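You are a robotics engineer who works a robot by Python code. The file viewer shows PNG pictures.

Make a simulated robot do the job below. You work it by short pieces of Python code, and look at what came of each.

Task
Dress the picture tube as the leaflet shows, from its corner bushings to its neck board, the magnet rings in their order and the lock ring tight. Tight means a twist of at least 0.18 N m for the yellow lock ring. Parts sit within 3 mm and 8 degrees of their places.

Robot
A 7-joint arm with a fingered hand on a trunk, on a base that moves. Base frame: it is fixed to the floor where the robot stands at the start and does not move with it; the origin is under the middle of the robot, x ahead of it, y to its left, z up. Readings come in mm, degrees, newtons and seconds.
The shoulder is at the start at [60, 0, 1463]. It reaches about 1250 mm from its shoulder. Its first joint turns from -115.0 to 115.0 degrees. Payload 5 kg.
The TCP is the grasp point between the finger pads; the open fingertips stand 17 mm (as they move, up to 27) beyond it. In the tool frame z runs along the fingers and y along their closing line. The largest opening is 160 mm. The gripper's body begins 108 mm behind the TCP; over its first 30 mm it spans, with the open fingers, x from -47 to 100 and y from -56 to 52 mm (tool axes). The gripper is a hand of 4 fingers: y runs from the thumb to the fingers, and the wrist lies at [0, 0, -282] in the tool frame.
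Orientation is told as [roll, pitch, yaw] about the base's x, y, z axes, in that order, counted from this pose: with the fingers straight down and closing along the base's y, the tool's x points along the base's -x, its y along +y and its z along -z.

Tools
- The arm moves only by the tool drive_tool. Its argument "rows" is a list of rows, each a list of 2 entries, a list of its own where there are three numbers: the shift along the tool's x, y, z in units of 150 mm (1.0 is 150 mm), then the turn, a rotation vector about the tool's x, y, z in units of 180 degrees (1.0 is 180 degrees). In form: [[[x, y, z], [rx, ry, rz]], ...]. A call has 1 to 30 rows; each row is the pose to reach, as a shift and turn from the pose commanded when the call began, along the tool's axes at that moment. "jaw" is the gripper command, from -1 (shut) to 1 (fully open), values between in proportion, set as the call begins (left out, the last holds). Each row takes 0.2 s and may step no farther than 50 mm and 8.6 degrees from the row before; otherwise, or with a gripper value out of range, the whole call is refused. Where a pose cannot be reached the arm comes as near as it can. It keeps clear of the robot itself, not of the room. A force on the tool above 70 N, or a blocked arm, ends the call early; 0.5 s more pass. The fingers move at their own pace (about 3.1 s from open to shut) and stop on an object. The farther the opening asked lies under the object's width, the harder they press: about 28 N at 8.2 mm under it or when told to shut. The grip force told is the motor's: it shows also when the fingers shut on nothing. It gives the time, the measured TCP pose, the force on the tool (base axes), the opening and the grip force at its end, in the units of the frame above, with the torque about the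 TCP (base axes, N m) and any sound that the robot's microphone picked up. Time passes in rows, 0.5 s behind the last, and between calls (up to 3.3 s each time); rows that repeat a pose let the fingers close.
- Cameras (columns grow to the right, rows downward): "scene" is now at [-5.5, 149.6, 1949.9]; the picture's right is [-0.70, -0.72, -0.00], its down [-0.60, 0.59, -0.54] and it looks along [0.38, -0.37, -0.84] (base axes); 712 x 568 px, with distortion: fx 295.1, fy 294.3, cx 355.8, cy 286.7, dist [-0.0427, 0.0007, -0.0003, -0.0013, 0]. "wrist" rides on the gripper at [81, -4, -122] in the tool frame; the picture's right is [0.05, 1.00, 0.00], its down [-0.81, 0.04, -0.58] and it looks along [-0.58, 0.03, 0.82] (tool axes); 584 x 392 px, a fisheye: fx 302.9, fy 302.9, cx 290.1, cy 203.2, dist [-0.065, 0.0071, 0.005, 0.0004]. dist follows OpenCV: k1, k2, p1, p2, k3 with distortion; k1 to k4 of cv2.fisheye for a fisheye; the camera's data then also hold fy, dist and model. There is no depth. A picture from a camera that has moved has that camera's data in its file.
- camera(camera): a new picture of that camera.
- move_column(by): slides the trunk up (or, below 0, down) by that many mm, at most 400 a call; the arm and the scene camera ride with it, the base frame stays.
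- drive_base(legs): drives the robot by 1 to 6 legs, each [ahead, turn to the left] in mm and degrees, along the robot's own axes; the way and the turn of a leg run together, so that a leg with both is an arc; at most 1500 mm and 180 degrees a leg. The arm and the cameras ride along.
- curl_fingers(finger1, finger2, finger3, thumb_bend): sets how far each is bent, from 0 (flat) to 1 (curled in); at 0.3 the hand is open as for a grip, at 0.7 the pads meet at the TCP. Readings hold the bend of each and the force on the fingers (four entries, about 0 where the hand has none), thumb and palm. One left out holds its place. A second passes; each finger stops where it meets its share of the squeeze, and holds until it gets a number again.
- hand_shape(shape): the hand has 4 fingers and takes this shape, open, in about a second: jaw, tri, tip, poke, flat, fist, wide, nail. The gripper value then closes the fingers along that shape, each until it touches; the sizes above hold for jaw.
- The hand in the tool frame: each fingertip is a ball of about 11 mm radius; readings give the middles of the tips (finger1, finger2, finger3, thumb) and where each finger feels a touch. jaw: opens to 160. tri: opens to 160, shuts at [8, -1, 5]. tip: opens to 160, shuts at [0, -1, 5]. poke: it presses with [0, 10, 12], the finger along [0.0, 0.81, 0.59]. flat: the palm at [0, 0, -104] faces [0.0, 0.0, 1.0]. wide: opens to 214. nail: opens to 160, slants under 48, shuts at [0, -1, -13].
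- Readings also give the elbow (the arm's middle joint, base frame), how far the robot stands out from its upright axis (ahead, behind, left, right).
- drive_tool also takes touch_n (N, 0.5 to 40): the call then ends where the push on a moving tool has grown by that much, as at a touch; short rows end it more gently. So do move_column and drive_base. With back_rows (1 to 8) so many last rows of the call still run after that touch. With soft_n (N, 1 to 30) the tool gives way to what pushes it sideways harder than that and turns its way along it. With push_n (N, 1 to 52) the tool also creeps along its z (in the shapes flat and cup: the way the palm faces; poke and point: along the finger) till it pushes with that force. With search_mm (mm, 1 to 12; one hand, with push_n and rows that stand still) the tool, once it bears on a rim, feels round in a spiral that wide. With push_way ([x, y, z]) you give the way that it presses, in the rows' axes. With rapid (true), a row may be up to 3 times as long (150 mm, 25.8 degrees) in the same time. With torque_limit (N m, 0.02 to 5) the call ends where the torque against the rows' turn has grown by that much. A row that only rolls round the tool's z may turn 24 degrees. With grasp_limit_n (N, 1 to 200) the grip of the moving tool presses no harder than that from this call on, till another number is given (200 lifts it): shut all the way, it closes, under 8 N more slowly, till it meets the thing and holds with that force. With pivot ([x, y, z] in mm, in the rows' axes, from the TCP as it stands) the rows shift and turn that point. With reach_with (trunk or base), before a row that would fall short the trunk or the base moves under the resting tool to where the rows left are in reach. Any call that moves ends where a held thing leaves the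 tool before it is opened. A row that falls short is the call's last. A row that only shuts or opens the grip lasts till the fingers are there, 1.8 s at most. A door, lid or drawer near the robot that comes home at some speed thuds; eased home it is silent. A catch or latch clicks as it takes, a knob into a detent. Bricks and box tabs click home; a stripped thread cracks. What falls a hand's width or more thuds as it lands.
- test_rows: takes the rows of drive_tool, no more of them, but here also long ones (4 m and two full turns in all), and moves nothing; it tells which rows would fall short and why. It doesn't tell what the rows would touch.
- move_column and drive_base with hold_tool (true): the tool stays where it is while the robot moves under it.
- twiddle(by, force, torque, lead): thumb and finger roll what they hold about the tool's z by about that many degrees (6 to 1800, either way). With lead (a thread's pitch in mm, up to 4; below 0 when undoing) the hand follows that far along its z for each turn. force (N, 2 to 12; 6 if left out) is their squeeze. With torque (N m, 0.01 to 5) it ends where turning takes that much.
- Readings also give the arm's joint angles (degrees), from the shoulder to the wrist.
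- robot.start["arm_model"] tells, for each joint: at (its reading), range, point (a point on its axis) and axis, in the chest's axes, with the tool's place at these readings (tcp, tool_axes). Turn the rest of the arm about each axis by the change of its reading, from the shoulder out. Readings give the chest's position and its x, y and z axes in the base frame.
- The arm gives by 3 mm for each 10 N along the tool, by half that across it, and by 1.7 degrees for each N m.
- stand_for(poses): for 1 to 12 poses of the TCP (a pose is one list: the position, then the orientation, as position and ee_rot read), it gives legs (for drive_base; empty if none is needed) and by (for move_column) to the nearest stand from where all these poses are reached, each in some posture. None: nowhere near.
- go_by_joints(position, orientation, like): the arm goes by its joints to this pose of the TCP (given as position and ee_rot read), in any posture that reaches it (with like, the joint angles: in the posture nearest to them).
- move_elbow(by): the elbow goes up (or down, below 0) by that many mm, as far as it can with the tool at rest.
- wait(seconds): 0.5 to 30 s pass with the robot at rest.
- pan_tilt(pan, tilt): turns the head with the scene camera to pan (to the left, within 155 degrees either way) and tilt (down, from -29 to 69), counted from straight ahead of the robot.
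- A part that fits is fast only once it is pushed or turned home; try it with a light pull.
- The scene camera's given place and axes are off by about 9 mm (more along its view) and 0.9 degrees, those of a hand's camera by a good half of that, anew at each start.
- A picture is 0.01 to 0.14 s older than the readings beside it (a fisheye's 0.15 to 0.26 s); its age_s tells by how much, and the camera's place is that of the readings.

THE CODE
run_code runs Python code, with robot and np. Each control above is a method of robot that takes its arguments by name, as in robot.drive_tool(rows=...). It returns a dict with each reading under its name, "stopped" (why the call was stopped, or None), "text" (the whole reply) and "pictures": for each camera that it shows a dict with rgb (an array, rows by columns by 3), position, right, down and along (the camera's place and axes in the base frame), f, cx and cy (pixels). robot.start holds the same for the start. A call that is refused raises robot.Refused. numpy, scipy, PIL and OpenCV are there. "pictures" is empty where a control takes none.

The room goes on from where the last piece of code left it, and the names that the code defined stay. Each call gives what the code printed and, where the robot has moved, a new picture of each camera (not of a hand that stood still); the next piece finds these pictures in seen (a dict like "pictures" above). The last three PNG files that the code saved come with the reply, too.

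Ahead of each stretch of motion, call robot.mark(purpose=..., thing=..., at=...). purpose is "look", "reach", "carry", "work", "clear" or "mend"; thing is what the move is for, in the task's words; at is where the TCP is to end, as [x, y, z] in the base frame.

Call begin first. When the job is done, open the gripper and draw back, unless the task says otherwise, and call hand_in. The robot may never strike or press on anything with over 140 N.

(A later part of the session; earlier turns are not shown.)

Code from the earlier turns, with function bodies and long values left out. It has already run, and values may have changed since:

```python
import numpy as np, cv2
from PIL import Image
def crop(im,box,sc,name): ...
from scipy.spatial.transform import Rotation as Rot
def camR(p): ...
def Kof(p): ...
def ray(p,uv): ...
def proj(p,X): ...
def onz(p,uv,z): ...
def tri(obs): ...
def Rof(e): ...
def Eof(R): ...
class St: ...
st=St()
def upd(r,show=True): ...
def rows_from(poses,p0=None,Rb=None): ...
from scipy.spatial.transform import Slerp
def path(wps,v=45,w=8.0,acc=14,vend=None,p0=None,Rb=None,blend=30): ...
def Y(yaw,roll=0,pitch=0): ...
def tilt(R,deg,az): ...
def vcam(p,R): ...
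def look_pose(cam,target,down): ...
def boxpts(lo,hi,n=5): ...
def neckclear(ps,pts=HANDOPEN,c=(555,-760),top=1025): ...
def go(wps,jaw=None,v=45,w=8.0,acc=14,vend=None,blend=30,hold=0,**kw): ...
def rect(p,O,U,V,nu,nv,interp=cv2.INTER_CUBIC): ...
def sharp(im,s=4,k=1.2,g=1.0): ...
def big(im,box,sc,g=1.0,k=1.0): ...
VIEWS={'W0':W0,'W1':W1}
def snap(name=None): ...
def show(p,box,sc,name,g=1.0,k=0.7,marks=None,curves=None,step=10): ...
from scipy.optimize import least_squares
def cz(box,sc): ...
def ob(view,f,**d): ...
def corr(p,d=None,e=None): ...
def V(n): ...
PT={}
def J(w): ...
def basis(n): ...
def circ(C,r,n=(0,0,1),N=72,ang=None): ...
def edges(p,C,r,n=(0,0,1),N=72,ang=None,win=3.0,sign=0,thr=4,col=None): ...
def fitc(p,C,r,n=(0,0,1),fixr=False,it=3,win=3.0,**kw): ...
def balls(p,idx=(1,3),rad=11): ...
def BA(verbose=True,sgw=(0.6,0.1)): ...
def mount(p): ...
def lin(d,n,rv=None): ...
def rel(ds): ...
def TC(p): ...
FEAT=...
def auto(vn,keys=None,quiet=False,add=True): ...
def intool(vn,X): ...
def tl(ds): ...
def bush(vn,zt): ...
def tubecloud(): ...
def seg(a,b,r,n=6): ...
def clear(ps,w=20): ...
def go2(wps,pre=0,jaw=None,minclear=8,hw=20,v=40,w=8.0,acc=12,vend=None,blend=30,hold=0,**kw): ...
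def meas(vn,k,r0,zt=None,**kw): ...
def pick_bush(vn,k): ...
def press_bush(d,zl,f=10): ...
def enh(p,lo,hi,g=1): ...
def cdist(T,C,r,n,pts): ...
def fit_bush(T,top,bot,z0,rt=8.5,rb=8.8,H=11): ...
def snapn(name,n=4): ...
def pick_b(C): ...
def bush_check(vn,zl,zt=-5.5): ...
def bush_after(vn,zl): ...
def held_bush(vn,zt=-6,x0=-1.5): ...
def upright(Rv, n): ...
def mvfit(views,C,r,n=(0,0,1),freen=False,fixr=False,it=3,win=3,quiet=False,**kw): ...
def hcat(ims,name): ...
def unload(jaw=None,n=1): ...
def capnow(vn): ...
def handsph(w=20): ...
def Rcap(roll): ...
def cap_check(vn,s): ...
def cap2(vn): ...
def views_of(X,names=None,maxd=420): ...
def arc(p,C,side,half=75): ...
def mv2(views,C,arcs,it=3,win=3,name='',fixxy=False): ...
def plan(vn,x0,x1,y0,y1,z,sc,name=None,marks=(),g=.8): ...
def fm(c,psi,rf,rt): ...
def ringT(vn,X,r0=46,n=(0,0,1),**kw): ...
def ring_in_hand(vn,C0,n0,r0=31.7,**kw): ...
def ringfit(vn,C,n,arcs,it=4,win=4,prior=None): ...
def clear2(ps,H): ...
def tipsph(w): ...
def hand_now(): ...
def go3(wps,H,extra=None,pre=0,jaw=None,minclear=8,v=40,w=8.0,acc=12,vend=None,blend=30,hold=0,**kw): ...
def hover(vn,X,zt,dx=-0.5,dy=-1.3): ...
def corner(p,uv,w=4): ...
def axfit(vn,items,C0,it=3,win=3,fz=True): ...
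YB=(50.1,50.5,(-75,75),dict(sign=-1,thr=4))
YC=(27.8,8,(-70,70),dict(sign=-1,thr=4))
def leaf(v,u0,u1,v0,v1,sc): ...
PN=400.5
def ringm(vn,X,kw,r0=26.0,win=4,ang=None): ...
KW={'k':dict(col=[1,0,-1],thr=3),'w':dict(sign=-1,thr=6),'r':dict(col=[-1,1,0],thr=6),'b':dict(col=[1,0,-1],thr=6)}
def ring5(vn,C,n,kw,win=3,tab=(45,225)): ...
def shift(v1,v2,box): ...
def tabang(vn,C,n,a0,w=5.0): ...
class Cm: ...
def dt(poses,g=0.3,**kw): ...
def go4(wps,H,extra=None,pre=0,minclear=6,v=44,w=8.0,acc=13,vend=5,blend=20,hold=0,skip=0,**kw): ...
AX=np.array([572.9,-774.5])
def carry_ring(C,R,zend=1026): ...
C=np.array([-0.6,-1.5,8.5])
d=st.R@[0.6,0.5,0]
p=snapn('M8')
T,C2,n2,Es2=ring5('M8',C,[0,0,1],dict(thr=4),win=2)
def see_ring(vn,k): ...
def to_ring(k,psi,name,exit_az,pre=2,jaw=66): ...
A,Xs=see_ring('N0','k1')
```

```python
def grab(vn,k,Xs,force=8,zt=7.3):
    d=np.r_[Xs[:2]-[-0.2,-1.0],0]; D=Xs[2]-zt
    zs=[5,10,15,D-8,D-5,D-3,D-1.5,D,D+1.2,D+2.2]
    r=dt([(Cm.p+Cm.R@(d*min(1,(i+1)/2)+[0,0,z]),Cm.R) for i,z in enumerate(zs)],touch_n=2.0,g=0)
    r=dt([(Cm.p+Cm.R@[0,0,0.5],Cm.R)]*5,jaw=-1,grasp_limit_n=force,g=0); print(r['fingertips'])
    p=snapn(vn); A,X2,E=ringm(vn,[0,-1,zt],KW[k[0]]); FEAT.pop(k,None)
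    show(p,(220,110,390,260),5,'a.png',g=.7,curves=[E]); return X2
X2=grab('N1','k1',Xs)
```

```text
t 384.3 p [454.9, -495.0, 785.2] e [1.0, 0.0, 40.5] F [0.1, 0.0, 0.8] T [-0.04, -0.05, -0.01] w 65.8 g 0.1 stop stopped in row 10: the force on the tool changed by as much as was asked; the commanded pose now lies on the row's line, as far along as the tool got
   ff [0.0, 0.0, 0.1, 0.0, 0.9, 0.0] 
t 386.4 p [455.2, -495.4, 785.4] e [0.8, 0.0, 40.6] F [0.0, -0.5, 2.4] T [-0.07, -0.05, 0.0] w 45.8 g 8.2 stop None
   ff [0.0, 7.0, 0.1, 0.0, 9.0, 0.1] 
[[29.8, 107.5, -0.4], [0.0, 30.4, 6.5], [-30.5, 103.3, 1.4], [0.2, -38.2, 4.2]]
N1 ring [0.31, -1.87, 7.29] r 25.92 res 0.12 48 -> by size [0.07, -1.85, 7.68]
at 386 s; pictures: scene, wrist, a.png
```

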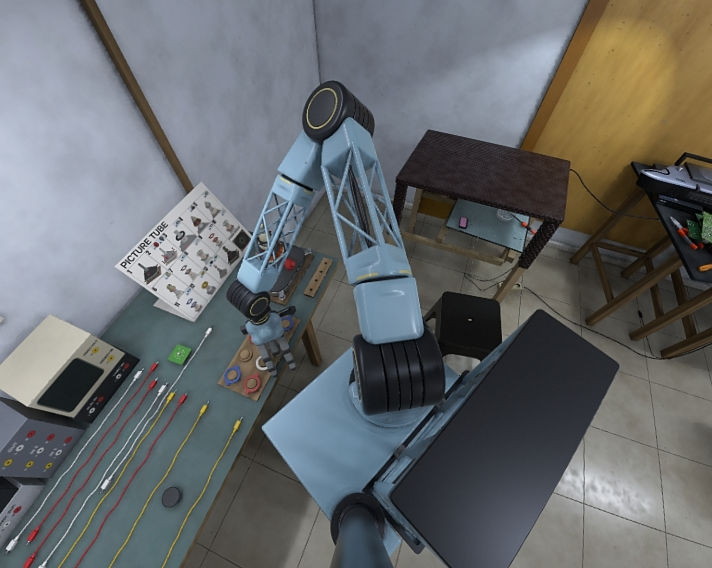

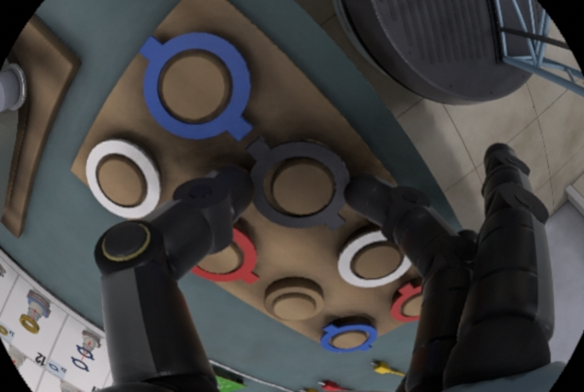

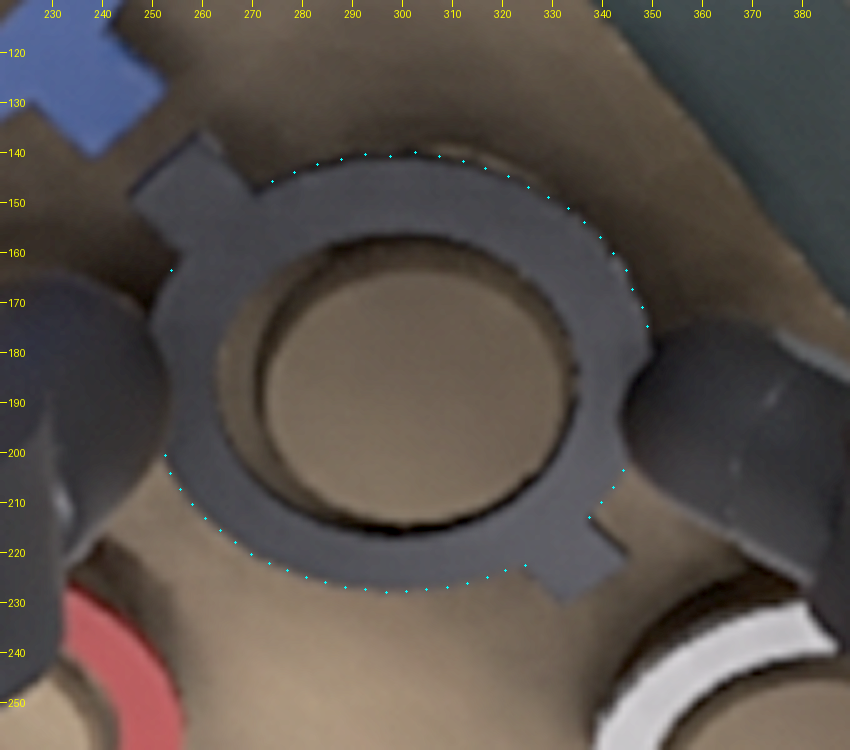

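```python
def see_neck(vn,C,tab):
    p=snapn(vn); T=TC(p); nt=st.R.T@[0,0,-1.]
    ao=(-70,29) if tab==45 else (-29,70)
    T,C2,n2,Es2=ringfit(vn,C,[0,0,1],[(26.0,2.0,ao,dict(thr=4)),(18.6,0,(-50,50),dict(thr=4)),(18.6,0,(60,125),dict(thr=4)),(18.6,0,(235,300),dict(thr=4)),(26.0,0,(115,205) if tab==45 else (155,245),dict(thr=4))],win=2)
    Ca,Es=axfit(vn,[YB,YC],[*(st.R.T@np.r_[AX-st.p[:2],942-st.p[2]])[:2],st.p[2]-942])
    Cs=Ca-nt*(Ca[2]-C2[2])/nt[2]; off=Cs-C2
    print('axis at ring',Cs.round(2),'offset',off.round(2).tolist(),'tabs',tabang(vn,C2,n2,tab) if tab else None,'axis in readings',(st.p+st.R@Cs).round(1))
    show(p,(225,95,385,250),6,'a.png',g=.7,curves=Es2+[proj(T,circ(Ca-nt*55.5,17.3,nt,N=40))]); return C2,n2,off
robot.mark(purpose='carry',thing='black magnet ring',at=[573,-774,975])
C=np.array([-0.3,-1.8,8.3])
r=carry_ring(C,Y(PN,0.5,0),1018); print(r['joint angles'])
C2,n2,off=see_neck('N2',C,135)
for v in ('M5','M6'):
    ringfit(v,C,[0,0,1],[(26.0,2.0,(-70,29),dict(thr=4)),(18.6,0,(-50,50),dict(thr=4)),(18.6,0,(60,125),dict(thr=4)),(18.6,0,(235,300),dict(thr=4)),(26.0,0,(115,205),dict(thr=4))],win=2)
```

```text
rows 15 clear (np.float64(12.9), 11, [0.0, -37.0, 4.0, 13.0]) (np.float64(17.9), 11, [-0.0, -32.0, 9.0, 3.0])
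t 388.6 p [506.1, -622.9, 981.6] e [0.7, 0.2, 40.6] F [0.5, 1.1, 0.1] T [-0.02, 0.02, -0.03] w 25.1 g 0.0 stop stopped in row 9: the held thing left the tool; the commanded pose is now the measured one
   ff [0.0, 0.1, 0.1, 0.0, 0.0, 0.0] 
[54.4, 50.8, 70.5, 126.6, -63.6, 54.5, -104.2]
N2 [-5.1 -1.7 18.2] [-0.651, 0.376, 1.0] 0.36 [14, 12, 4, 8, 0]
N2 axis [47.0, -158.21, 36.56] res 0.3 [25, 21]
axis at ring [  47.1 -158.    18.2] offset [52.16, -156.25, 0.0] tabs (np.float64(121.75), np.float64(109.9)) axis in readings [ 573.  -773.3  961.7]
M5 [-1.5 -1.5  9.7] [-0.004, 0.018, 1.0] 0.2 [24, 22, 30, 29, 30]
M6 [-1.6 -1.6  9.8] [-0.006, 0.012, 1.0] 0.21 [25, 22, 30, 21, 30]
at 389 s; pictures: scene, wrist, a.png
```

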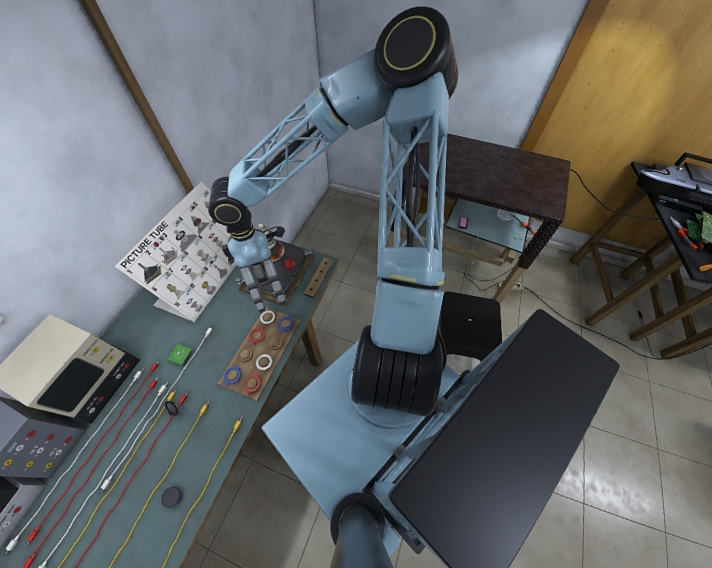

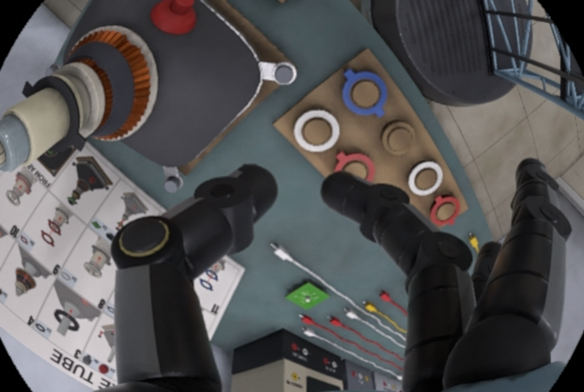

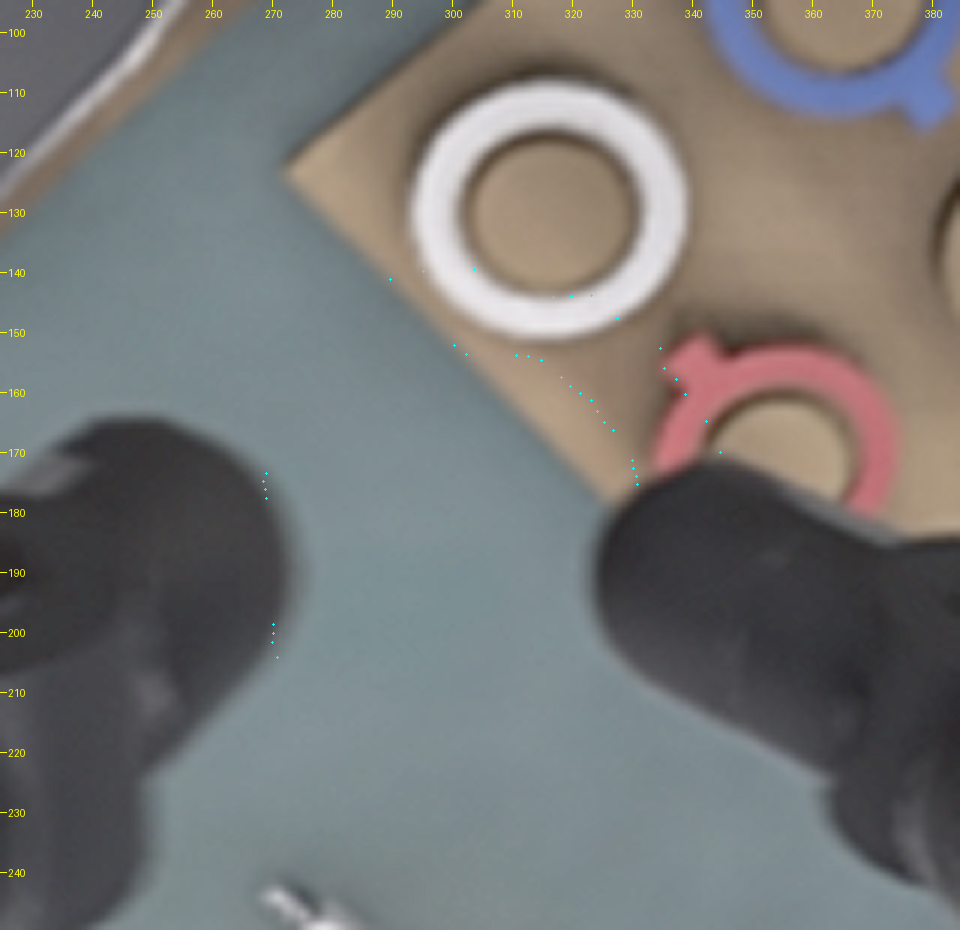

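```python
print(st.r['text'])
r=robot.camera(camera='scene'); s=dict(r['pictures']['scene']); VIEWS['S4']=s
Image.fromarray(s['rgb'][280:568,0:340]).resize((1360,1152),Image.LANCZOS).save('a.png')
p=snapn('N3'); Image.fromarray(p['rgb']).resize((1168,784),Image.LANCZOS).save('b.png')
```

```text
time_s: 388.6
position: [506.1, -622.9, 981.6]
ee_rot: [0.7, 0.2, 40.6]
ft_force: [0.5, 1.1, 0.1]
torque: [-0.02, 0.02, -0.03]
grip_width: 25.1
grip_force: 0.0
shape: tip
bend: [0.03, 0.66, 0.03, 0.63]
finger forces: [0.0, 0.1, 0.1, 0.0, 0.0, 0.0]
fingertips: [[30.1, 123.1, -13.6], [0.3, 20.9, 6.3], [-30.7, 123.1, -13.1], [0.2, -27.0, 3.8]]
joint angles: [54.4, 50.8, 70.5, 126.6, -63.6, 54.5, -104.2]
elbow: [148.4, -762.3, 1517.2]
joints allow a turn about the tool's z of: [360.0, -70.0]
trunk travel left (down, up): [-568.0, 422.0]
robot x, y, heading: [18.8, -341.6, -30.0]
stands out: [646.0, 310.0, 350.0, 390.0]
chest position: [16.5, -343.2, 1214.3]
chest axes: [[0.8667, -0.4989, 0.0001], [0.4989, 0.8667, -0.0005], [0.0002, 0.0005, 1.0]]
head pan, tilt: [-44.3, 57.5]
heard: thud
stopped in row 9: the held thing left the tool; the commanded pose is now the measured one
at 389 s; pictures: a.png, b.png
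```

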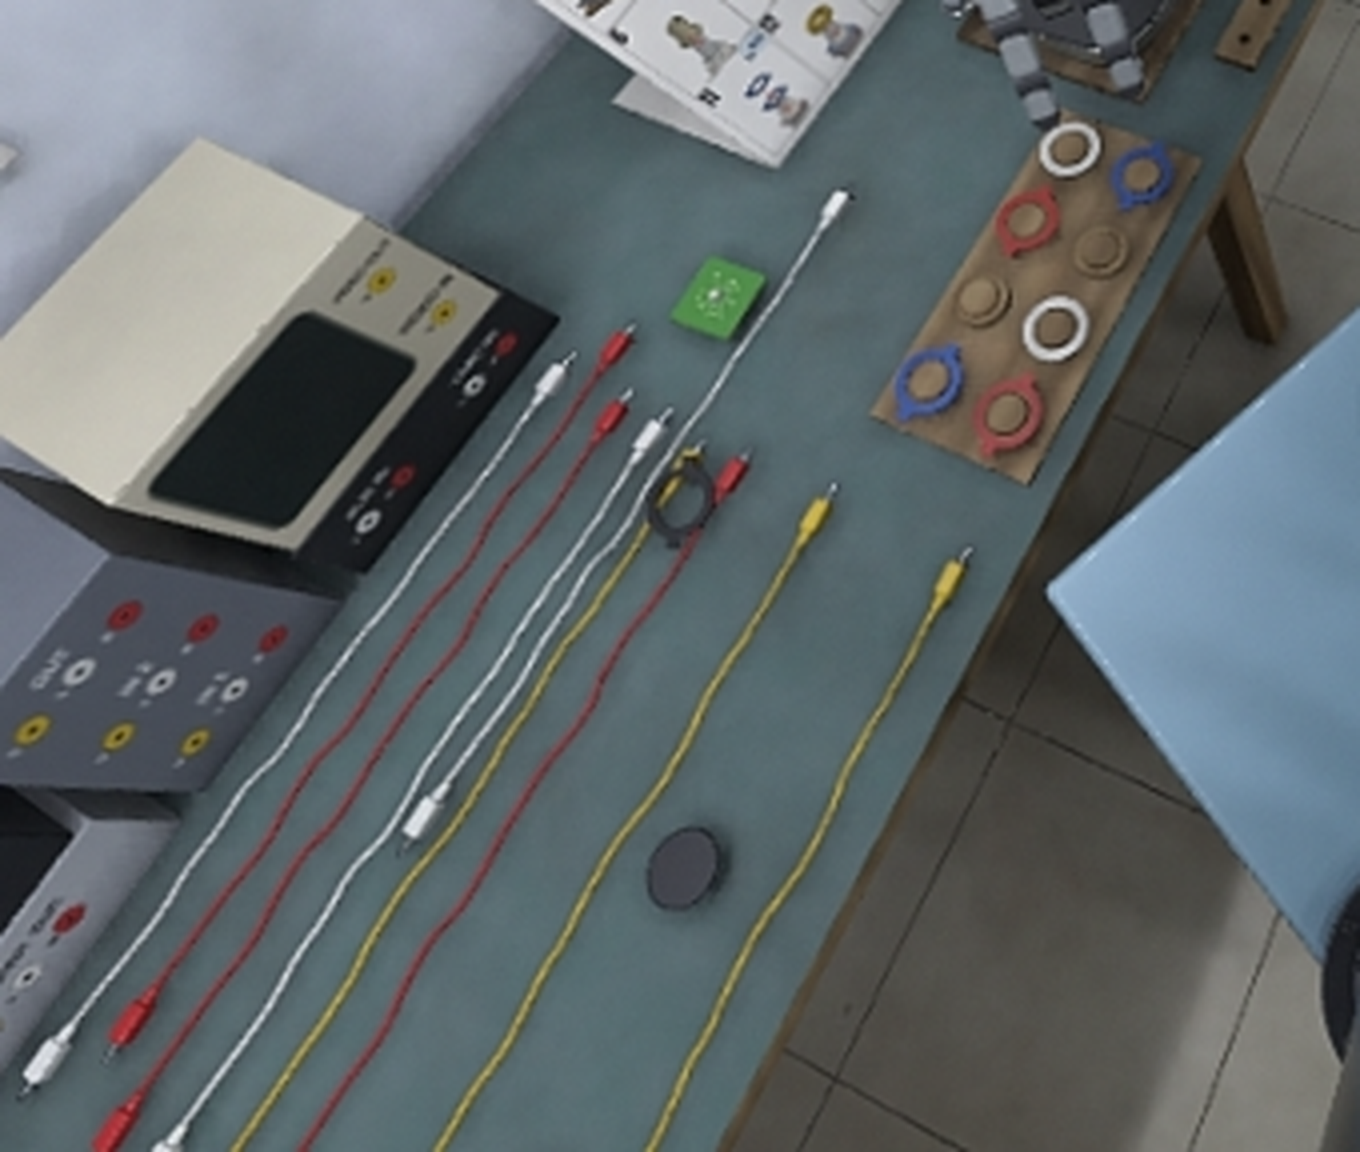

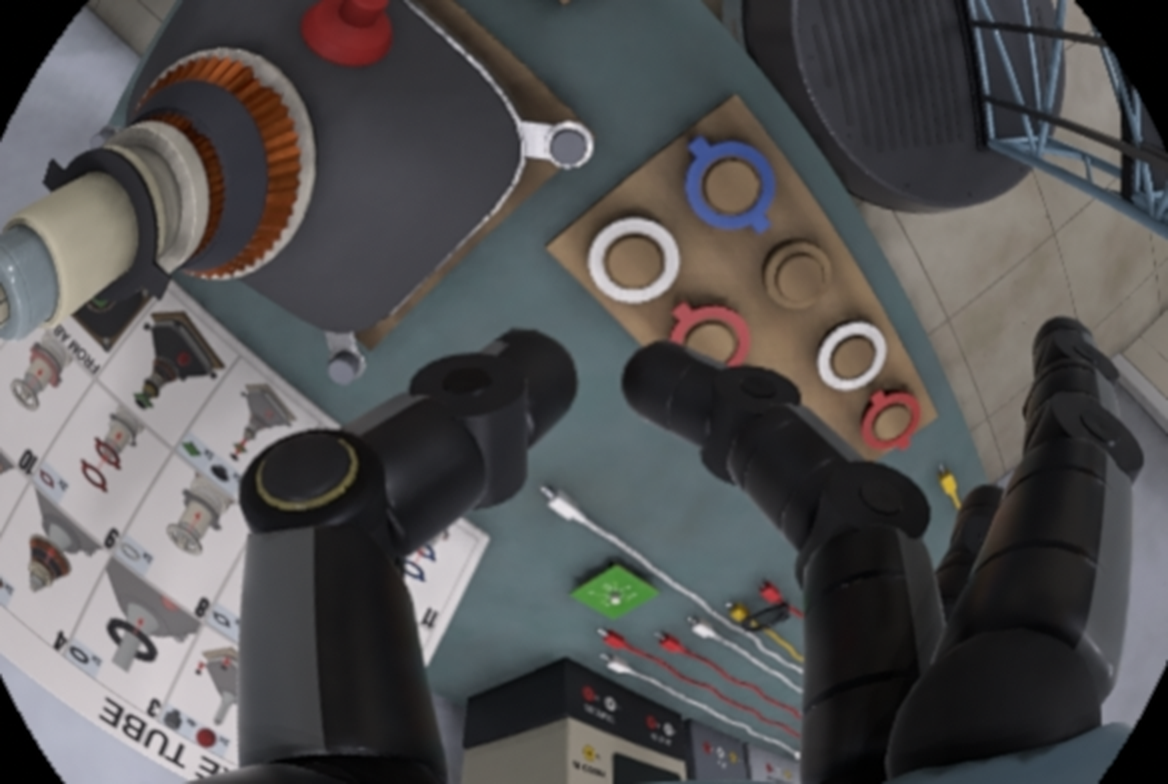

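```python
s=corr(VIEWS['S4'])
plan(s,580,800,-330,-110,766,5,'a.png')
print(onz(s,(170.5,405),768))
plan(corr(VIEWS['S3']),580,800,-330,-110,766,3,'b.png')
```

```text
[ 680.9 -217.7  768. ]
at 389 s; pictures: a.png, b.png
```

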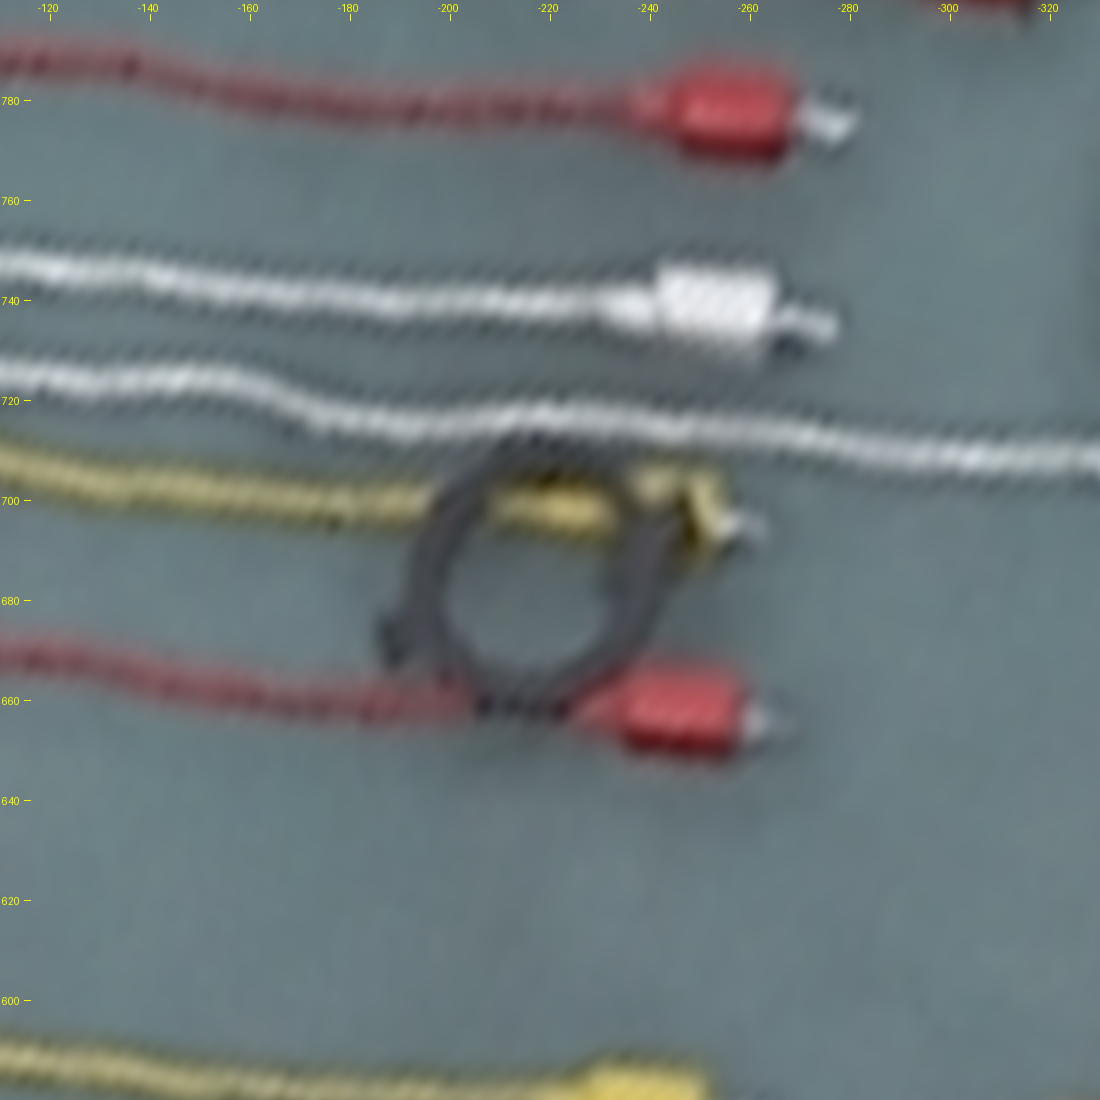

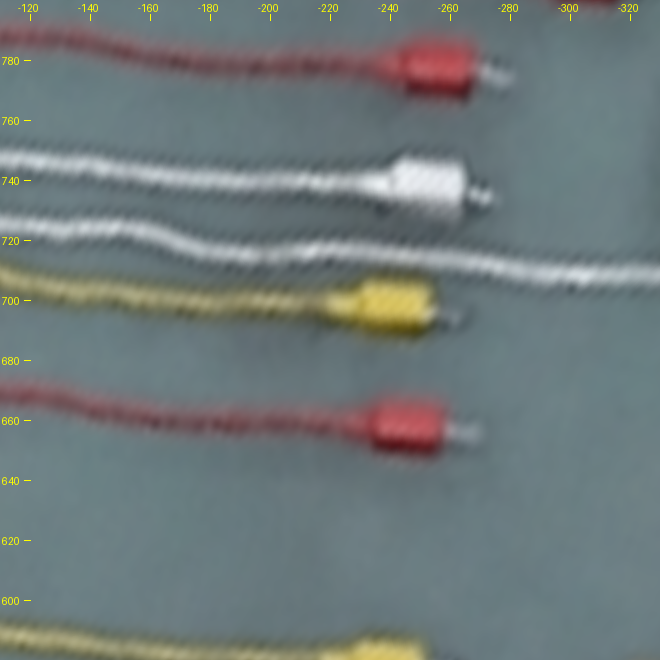

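```python
robot.mark(purpose='mend',thing='black magnet ring',at=[681,-217,768])
r=upd(robot.hand_shape(shape='nail')); Cm.p=st.p.copy(); Cm.R=st.R.copy()
wps=[(np.array([655,-280,880.]),Y(348)),(np.array([681,-217,840.]),Y(340)),(np.array([681,-217,808.]),Y(340))]
r=go4(wps,tipsph(100),jaw=J(47),vend=6); print(r['joint angles'],r['fingertips'])
p=snapn('N4'); auto('N4',quiet=True); BA(False)
show(p,(200,70,410,260),5,'a.png',g=.7)
```

```text
t 390.2 p [506.1, -622.5, 980.5] e [0.7, 0.1, 40.6] F [-0.2, -1.0, 0.4] T [0.04, 0.0, -0.03] w 159.9 g 0.1 stop None
rows 15 clear (np.float64(62.6), 0, [0.0, -85.0, -62.0, 16.0]) None
t 393.7 p [681.1, -217.1, 808.4] e [-0.1, -0.1, -19.8] F [0.4, 0.2, 0.5] T [0.02, 0.02, -0.01] w 48.2 g 0.0 stop None
   ff [0.0, 0.0, 0.0, 0.0, 0.1, 0.1] 
[-9.6, 63.3, 46.3, 106.6, -68.9, 44.1, -3.6] [[30.1, 125.3, -14.8], [0.7, 34.3, -12.1], [-30.3, 123.6, -13.1], [0.4, -36.4, -13.9]]
at 394 s; pictures: scene, wrist, a.png
```

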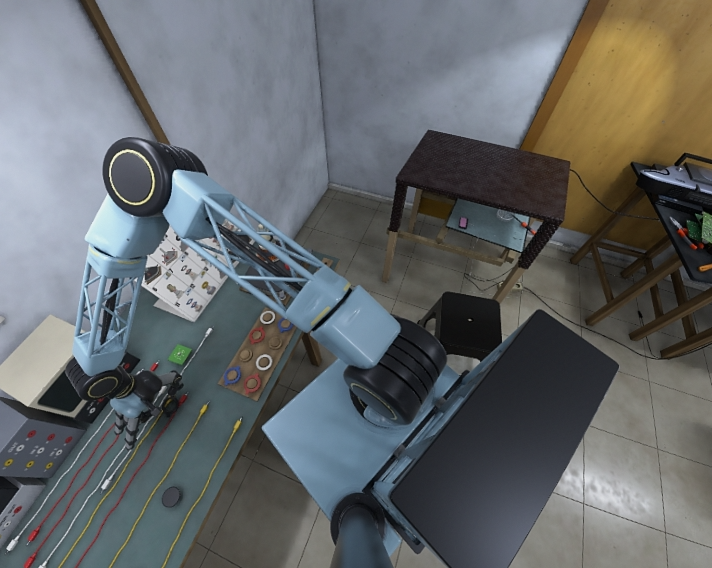

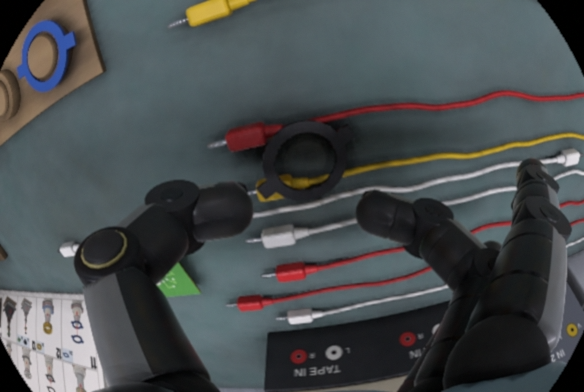

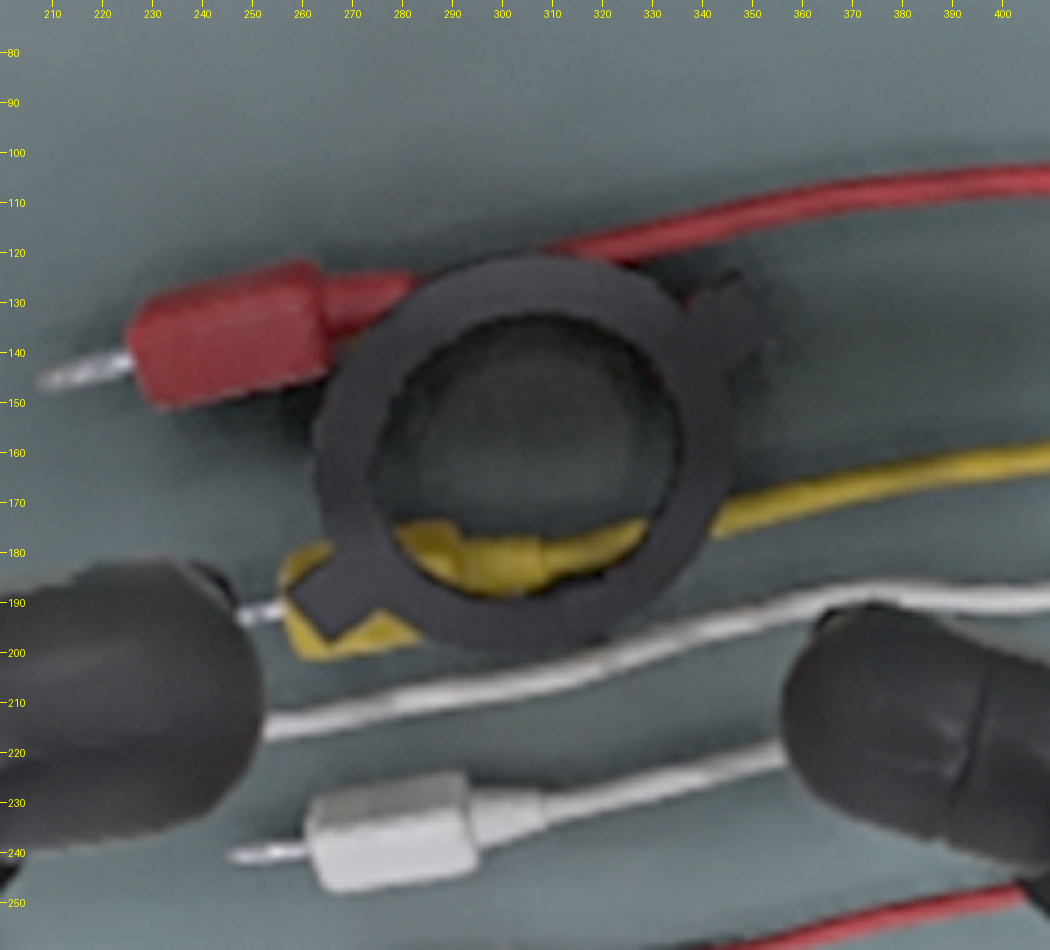

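```python
p=VIEWS['N4']; T=TC(p)
AR=[(26.0,0,(-70,25),dict(thr=2.5)),(26.0,0,(62,205),dict(thr=2.5)),(26.0,0,(245,290),dict(thr=2.5)),(18.6,0,(0,175),dict(thr=2.5)),(18.6,0,(180,355),dict(thr=2.5))]
for n0 in ([-0.15,-0.15,1],[0,0,1]):
    T,C,n,Es=ringfit('N4',[-1,1,40],n0,AR,win=3,it=5)
u,v,nn=basis(n); print('world centre',st.p+st.R@C,'normal',-(st.R@nn).round(3))
for a in range(0,360,45):
    q=C+26*(np.cos(np.radians(a))*u+np.sin(np.radians(a))*v); print(a,(st.p+st.R@q).round(1))
print(tabang('N4',C,n,43))
show(p,(230,100,380,220),7,'a.png',g=.55,curves=[proj(T,circ(C,26,n)),proj(T,circ(C,18.6,n))])
```

```text
N4 [-0.3  2.4 38.5] [-0.041, -0.15, 1.0] 0.36 [26, 13, 29, 24, 27]
N4 [-0.3  2.4 38.5] [-0.041, -0.151, 1.0] 0.36 [26, 13, 29, 24, 27]
world centre [ 682.2 -215.1  769.8] normal [0.  0.2 1. ]
0 [ 657.8 -206.3  768.7]
45 [ 671.2 -191.8  766.3]
90 [ 691.1 -190.9  765.9]
135 [ 705.8 -204.2  767.9]
180 [ 706.7 -223.9  771. ]
225 [ 693.3 -238.4  773.4]
270 [ 673.4 -239.2  773.8]
315 [ 658.7 -225.9  771.8]
(np.float64(52.75), np.float64(107.5))
at 394 s; pictures: a.png
```

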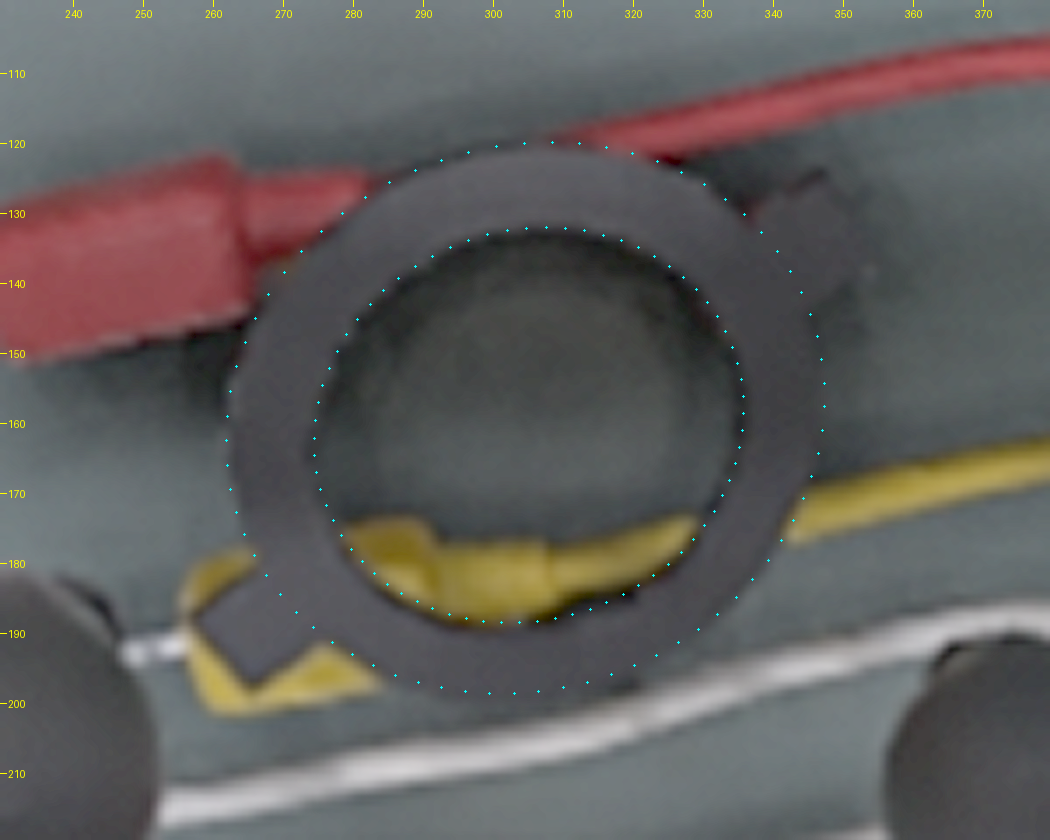

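```python
Cw=st.p+st.R@C; Cw[2]=769.5
RD=Y(272,1.0,-6); print(RD@[0,0,-1.])
tp=Cw-RD@[-0.5,-0.8,13]
r=go4([(tp+[0,1,12],Y(285,1,-5)),(tp,RD)],handsph(47),vend=4,blend=8); print(r['joint angles'])
p=snapn('N5'); T=TC(p); nw=np.array([0.0,0.17,0.985]); n0=-(st.R.T@nw); print(n0/n0[2])
AR=[(26.0,0,(10,150),dict(thr=2.5)),(26.0,0,(185,325),dict(thr=2.5)),(18.6,0,(0,175),dict(thr=2.5)),(18.6,0,(180,355),dict(thr=2.5))]
T,C,n,Es=ringfit('N5',st.R.T@(Cw-st.p),n0/n0[2],AR,win=4,it=5)
print('world centre',st.p+st.R@C,'normal',-(st.R@n).round(3).round(3))
show(p,(230,110,380,250),7,'a.png',g=.55,curves=[proj(T,circ(C,26,n)),proj(T,circ(C,18.6,n))])
```

```text
[-0.   0.1  1. ]
rows 12 clear (np.float64(57.2), 20, [-30.0, 123.0, -13.0, 12.0]) None
t 396.5 p [683.4, -211.9, 783.7] e [1.0, -5.9, -87.9] F [-0.6, 0.3, 0.3] T [-0.05, -0.01, 0.0] w 48.2 g 0.1 stop None
   ff [0.1, 0.1, 0.0, 0.0, 0.0, 0.1] 
[-22.1, 59.7, 32.8, 105.0, -63.6, 38.6, 65.6]
[-0.1 -0.   1. ]
N5 [-2.4 -0.8 14.6] [-0.202, -0.035, 1.0] 0.54 [16, 21, 28, 29]
world centre [ 683.  -215.8  769.4] normal [0.  0.3 1. ]
at 397 s; pictures: scene, wrist, a.png
```

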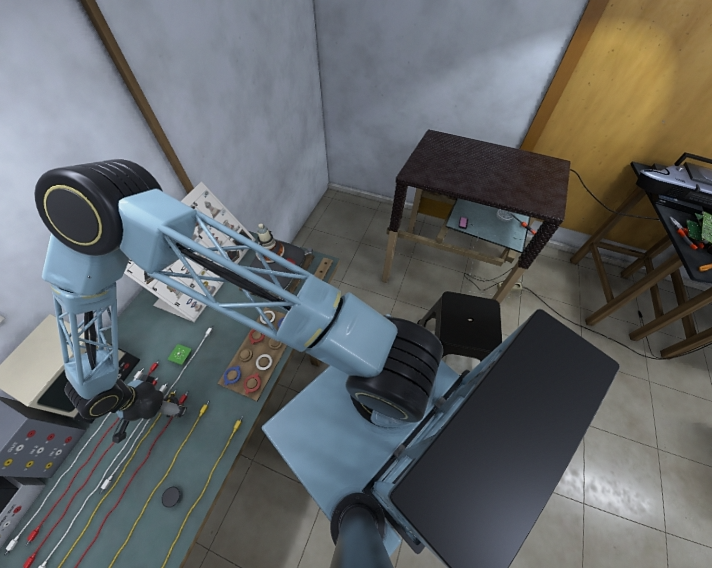

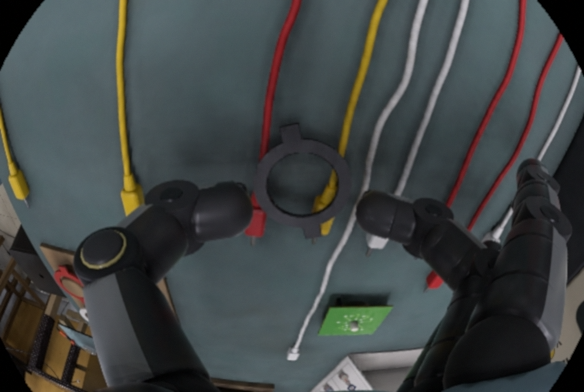

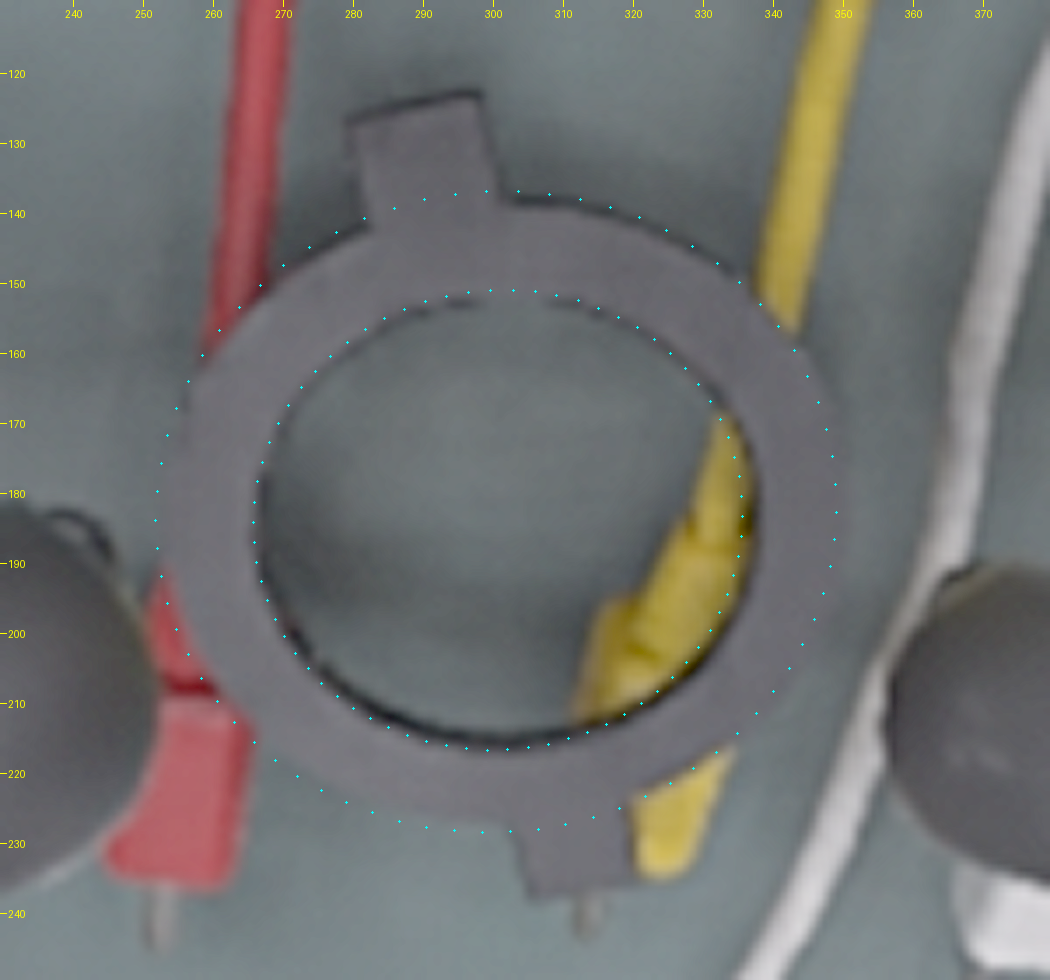

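```python
f5=lambda L:np.array([(230+(x+.5)/7-.5,110+(y+.5)/7-.5) for x,y in L]); f4=lambda L:np.array([(230+(x+.5)/7-.5,100+(y+.5)/7-.5) for x,y in L])
o5=f5([(369,230),(310,262),(268,297),(203,372),(166,565),(203,662),(235,706),(330,780),(420,815),(512,825),(637,795),(733,745),(797,335),(757,292),(640,228),(505,206),(840,480)])
i5=f5([(257,520),(290,645),(380,715),(500,752),(620,725),(700,665),(758,520),(728,412),(640,335),(575,305),(470,300),(390,322),(290,415)])
o4=f4([(420,190),(366,205),(275,290),(232,420),(232,480),(255,568),(385,682),(500,697),(620,685),(785,541),(805,487),(822,380),(745,215),(650,160),(550,143)])
i4=f4([(345,530),(420,600),(510,628),(620,598),(697,517),(742,410),(690,285),(560,232),(430,262),(335,370),(316,450)])
def f(x):
    nn=np.array([x[3],x[4],1.]); o=[]
    for v,oo,ii,e in (('N5',o5,i5,0),('N4',o4,i4,x[7:10])):
        p=VIEWS[v]; T=TC(p); Ct=p['tR'].T@(x[:3]+e-p['tp']); nt=-(p['tR'].T@nn)
        o+=[cdist(T,Ct,x[5],nt,oo),cdist(T,Ct,x[6],nt,ii)]
    return np.r_[np.concatenate(o),(x[5]-25.8)/0.2,(x[6]-18.6)/0.2,x[7:10]/1.5]
so=least_squares(f,[683,-215.8,769.4,0,0.2,25.8,18.6,0,0,0],loss='soft_l1',f_scale=.6); x=so.x; print(x.round(2).tolist(),np.median(abs(so.fun)))
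C=st.R.T@(x[:3]-st.p); n=-(st.R.T@[x[3],x[4],1]); n/=n[2]; print(C,n.round(3).tolist())
show(VIEWS['N5'],(230,110,380,250),7,'a.png',g=.55,curves=[proj(T,circ(C,x[5],n)),proj(T,circ(C,x[6],n))])
```

```text
[683.5, -214.7, 771.42, -0.01, 0.21, 25.82, 18.61, -1.14, -0.22, -1.02] 0.3262460727500833
[-1.5 -0.2 12.5] [-0.104, -0.019, 1.0]
at 397 s; pictures: a.png
```

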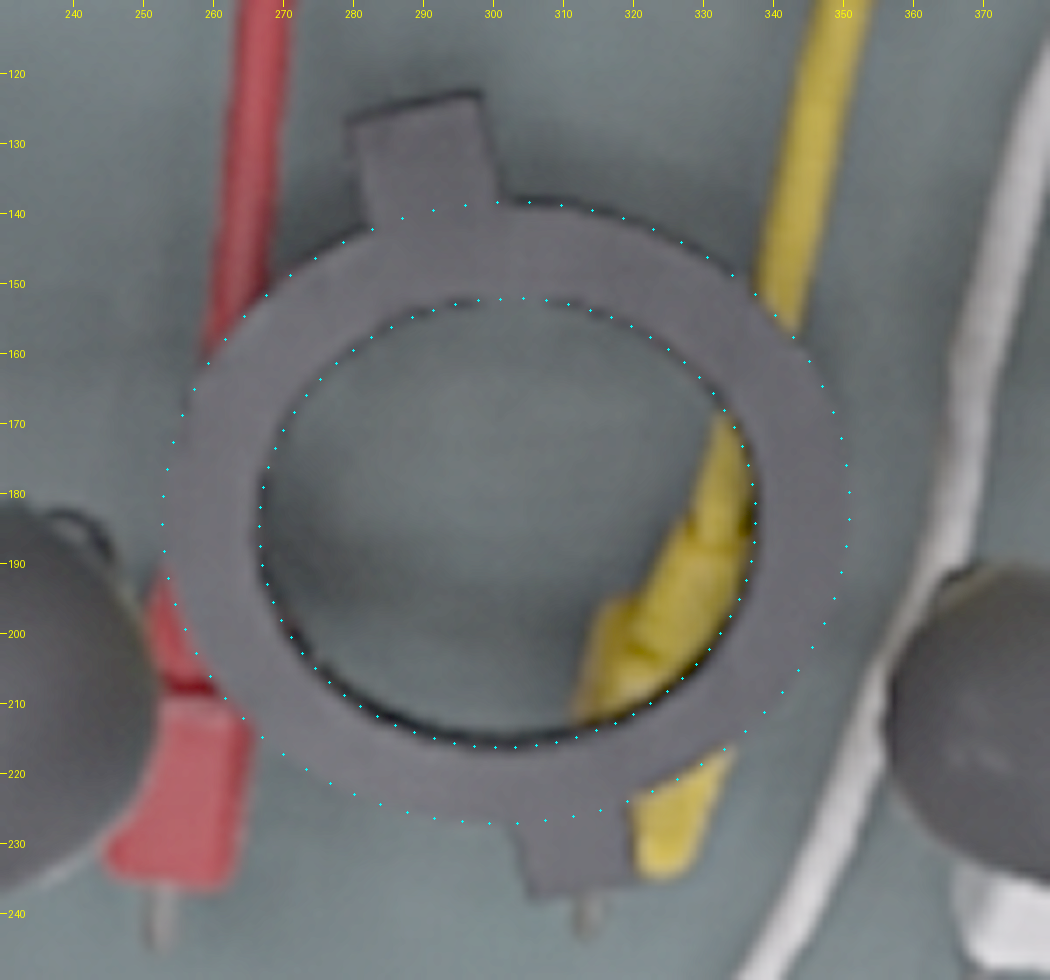

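```python
RD=Y(272,1.5,-9.5)
tp=x[:3]-RD@[-0.7,-0.4,-3.5]+(Cm.p-st.p)
ps=path([(tp,RD)],v=5,acc=4,vend=2,p0=Cm.p,Rb=Cm.R)
r=dt(ps,touch_n=2.5,g=0)
p=snapn('N6'); T=TC(p); n0=-(st.R.T@[x[3],x[4],1])
Cp=st.R.T@(x[:3]-st.p); print(Cp)
show(p,(225,130,385,270),7,'a.png',g=.55,curves=[proj(T,circ(Cp,25.8,n0)),proj(T,circ(Cp,18.6,n0))])
```

```text
t 398.0 p [683.2, -215.9, 766.4] e [1.4, -9.3, -88.0] F [0.2, 0.6, 0.4] T [-0.01, -0.01, -0.03] w 48.2 g 0.1 stop None
   ff [0.1, 0.0, 0.0, 0.1, 0.0, 0.0] 
[ 0.4  0.5 -5.1]
at 398 s; pictures: scene, wrist, a.png
```

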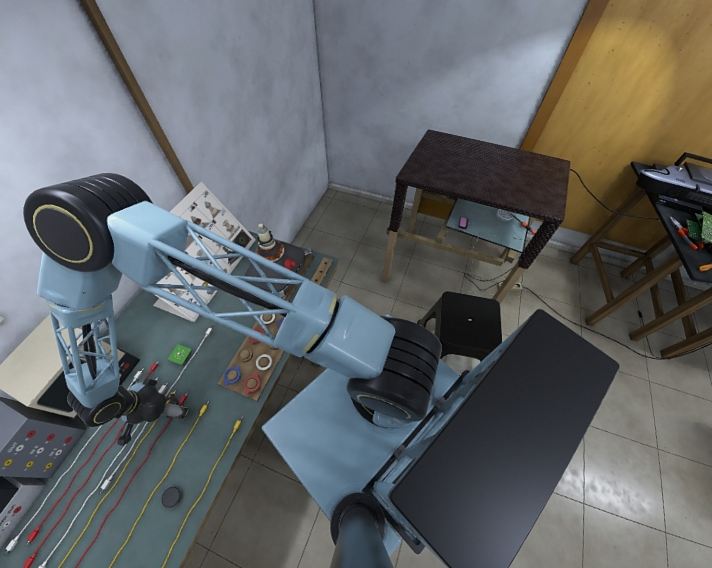

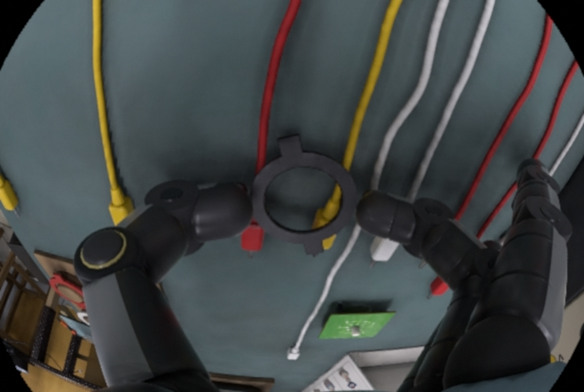

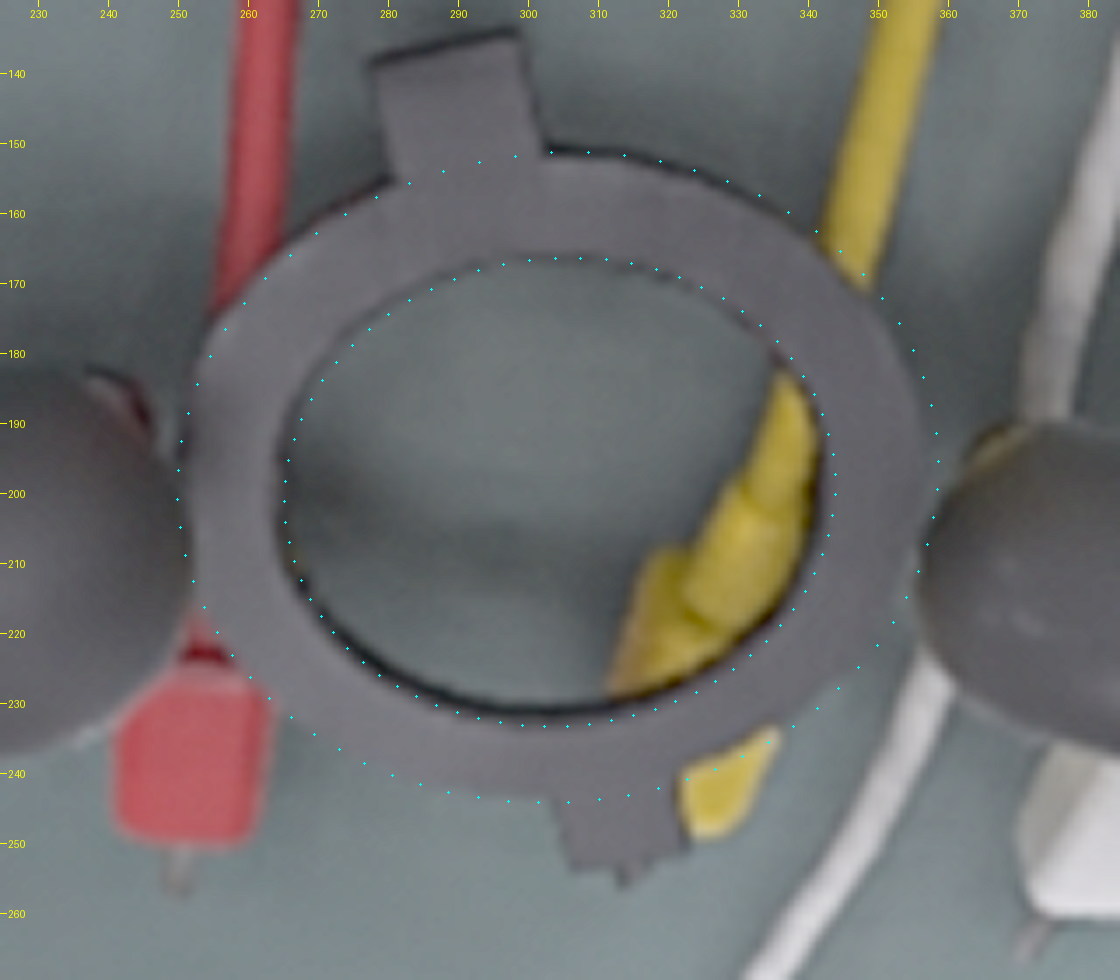

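```python
r=dt([(Cm.p,Cm.R)]*3,jaw=-1,grasp_limit_n=8,g=0); print(r['fingertips'])
p=snapn('N7'); a=show(p,(225,130,385,270),4.5,None,g=.55)
if r['finger forces'][1]>2:
    r=dt([(Cm.p+[0,0,z],Cm.R) for z in (2,5,9,14)],g=0); print(r['fingertips'])
p=snapn('N8'); b=show(p,(225,130,385,270),4.5,None,g=.55)
W=Image.new('RGB',(1450,630)); W.paste(a,(0,0)); W.paste(b,(730,0)); W.save('a.png')
```

```text
t 399.5 p [683.1, -214.7, 767.4] e [1.6, -9.2, -88.1] F [0.1, 0.4, 2.5] T [0.05, -0.15, -0.01] w 39.8 g 4.7 stop None
   ff [1.0, 5.6, 0.0, 0.1, 7.5, 0.0] 
[[30.5, 111.1, -4.1], [-0.3, 30.6, -12.2], [-29.9, 110.4, -4.1], [-0.2, -32.9, -13.8]]
t 400.8 p [682.5, -215.6, 780.4] e [1.4, -9.2, -88.2] F [-0.1, -0.1, -0.5] T [-0.02, -0.02, 0.02] w 40.0 g 5.2 stop None
   ff [0.0, 8.0, 0.1, 0.1, 7.3, 0.0] 
[[30.6, 109.0, -3.0], [-0.3, 30.6, -12.2], [-29.8, 107.0, -1.7], [-0.2, -32.9, -13.8]]
at 401 s; pictures: scene, wrist, a.png
```

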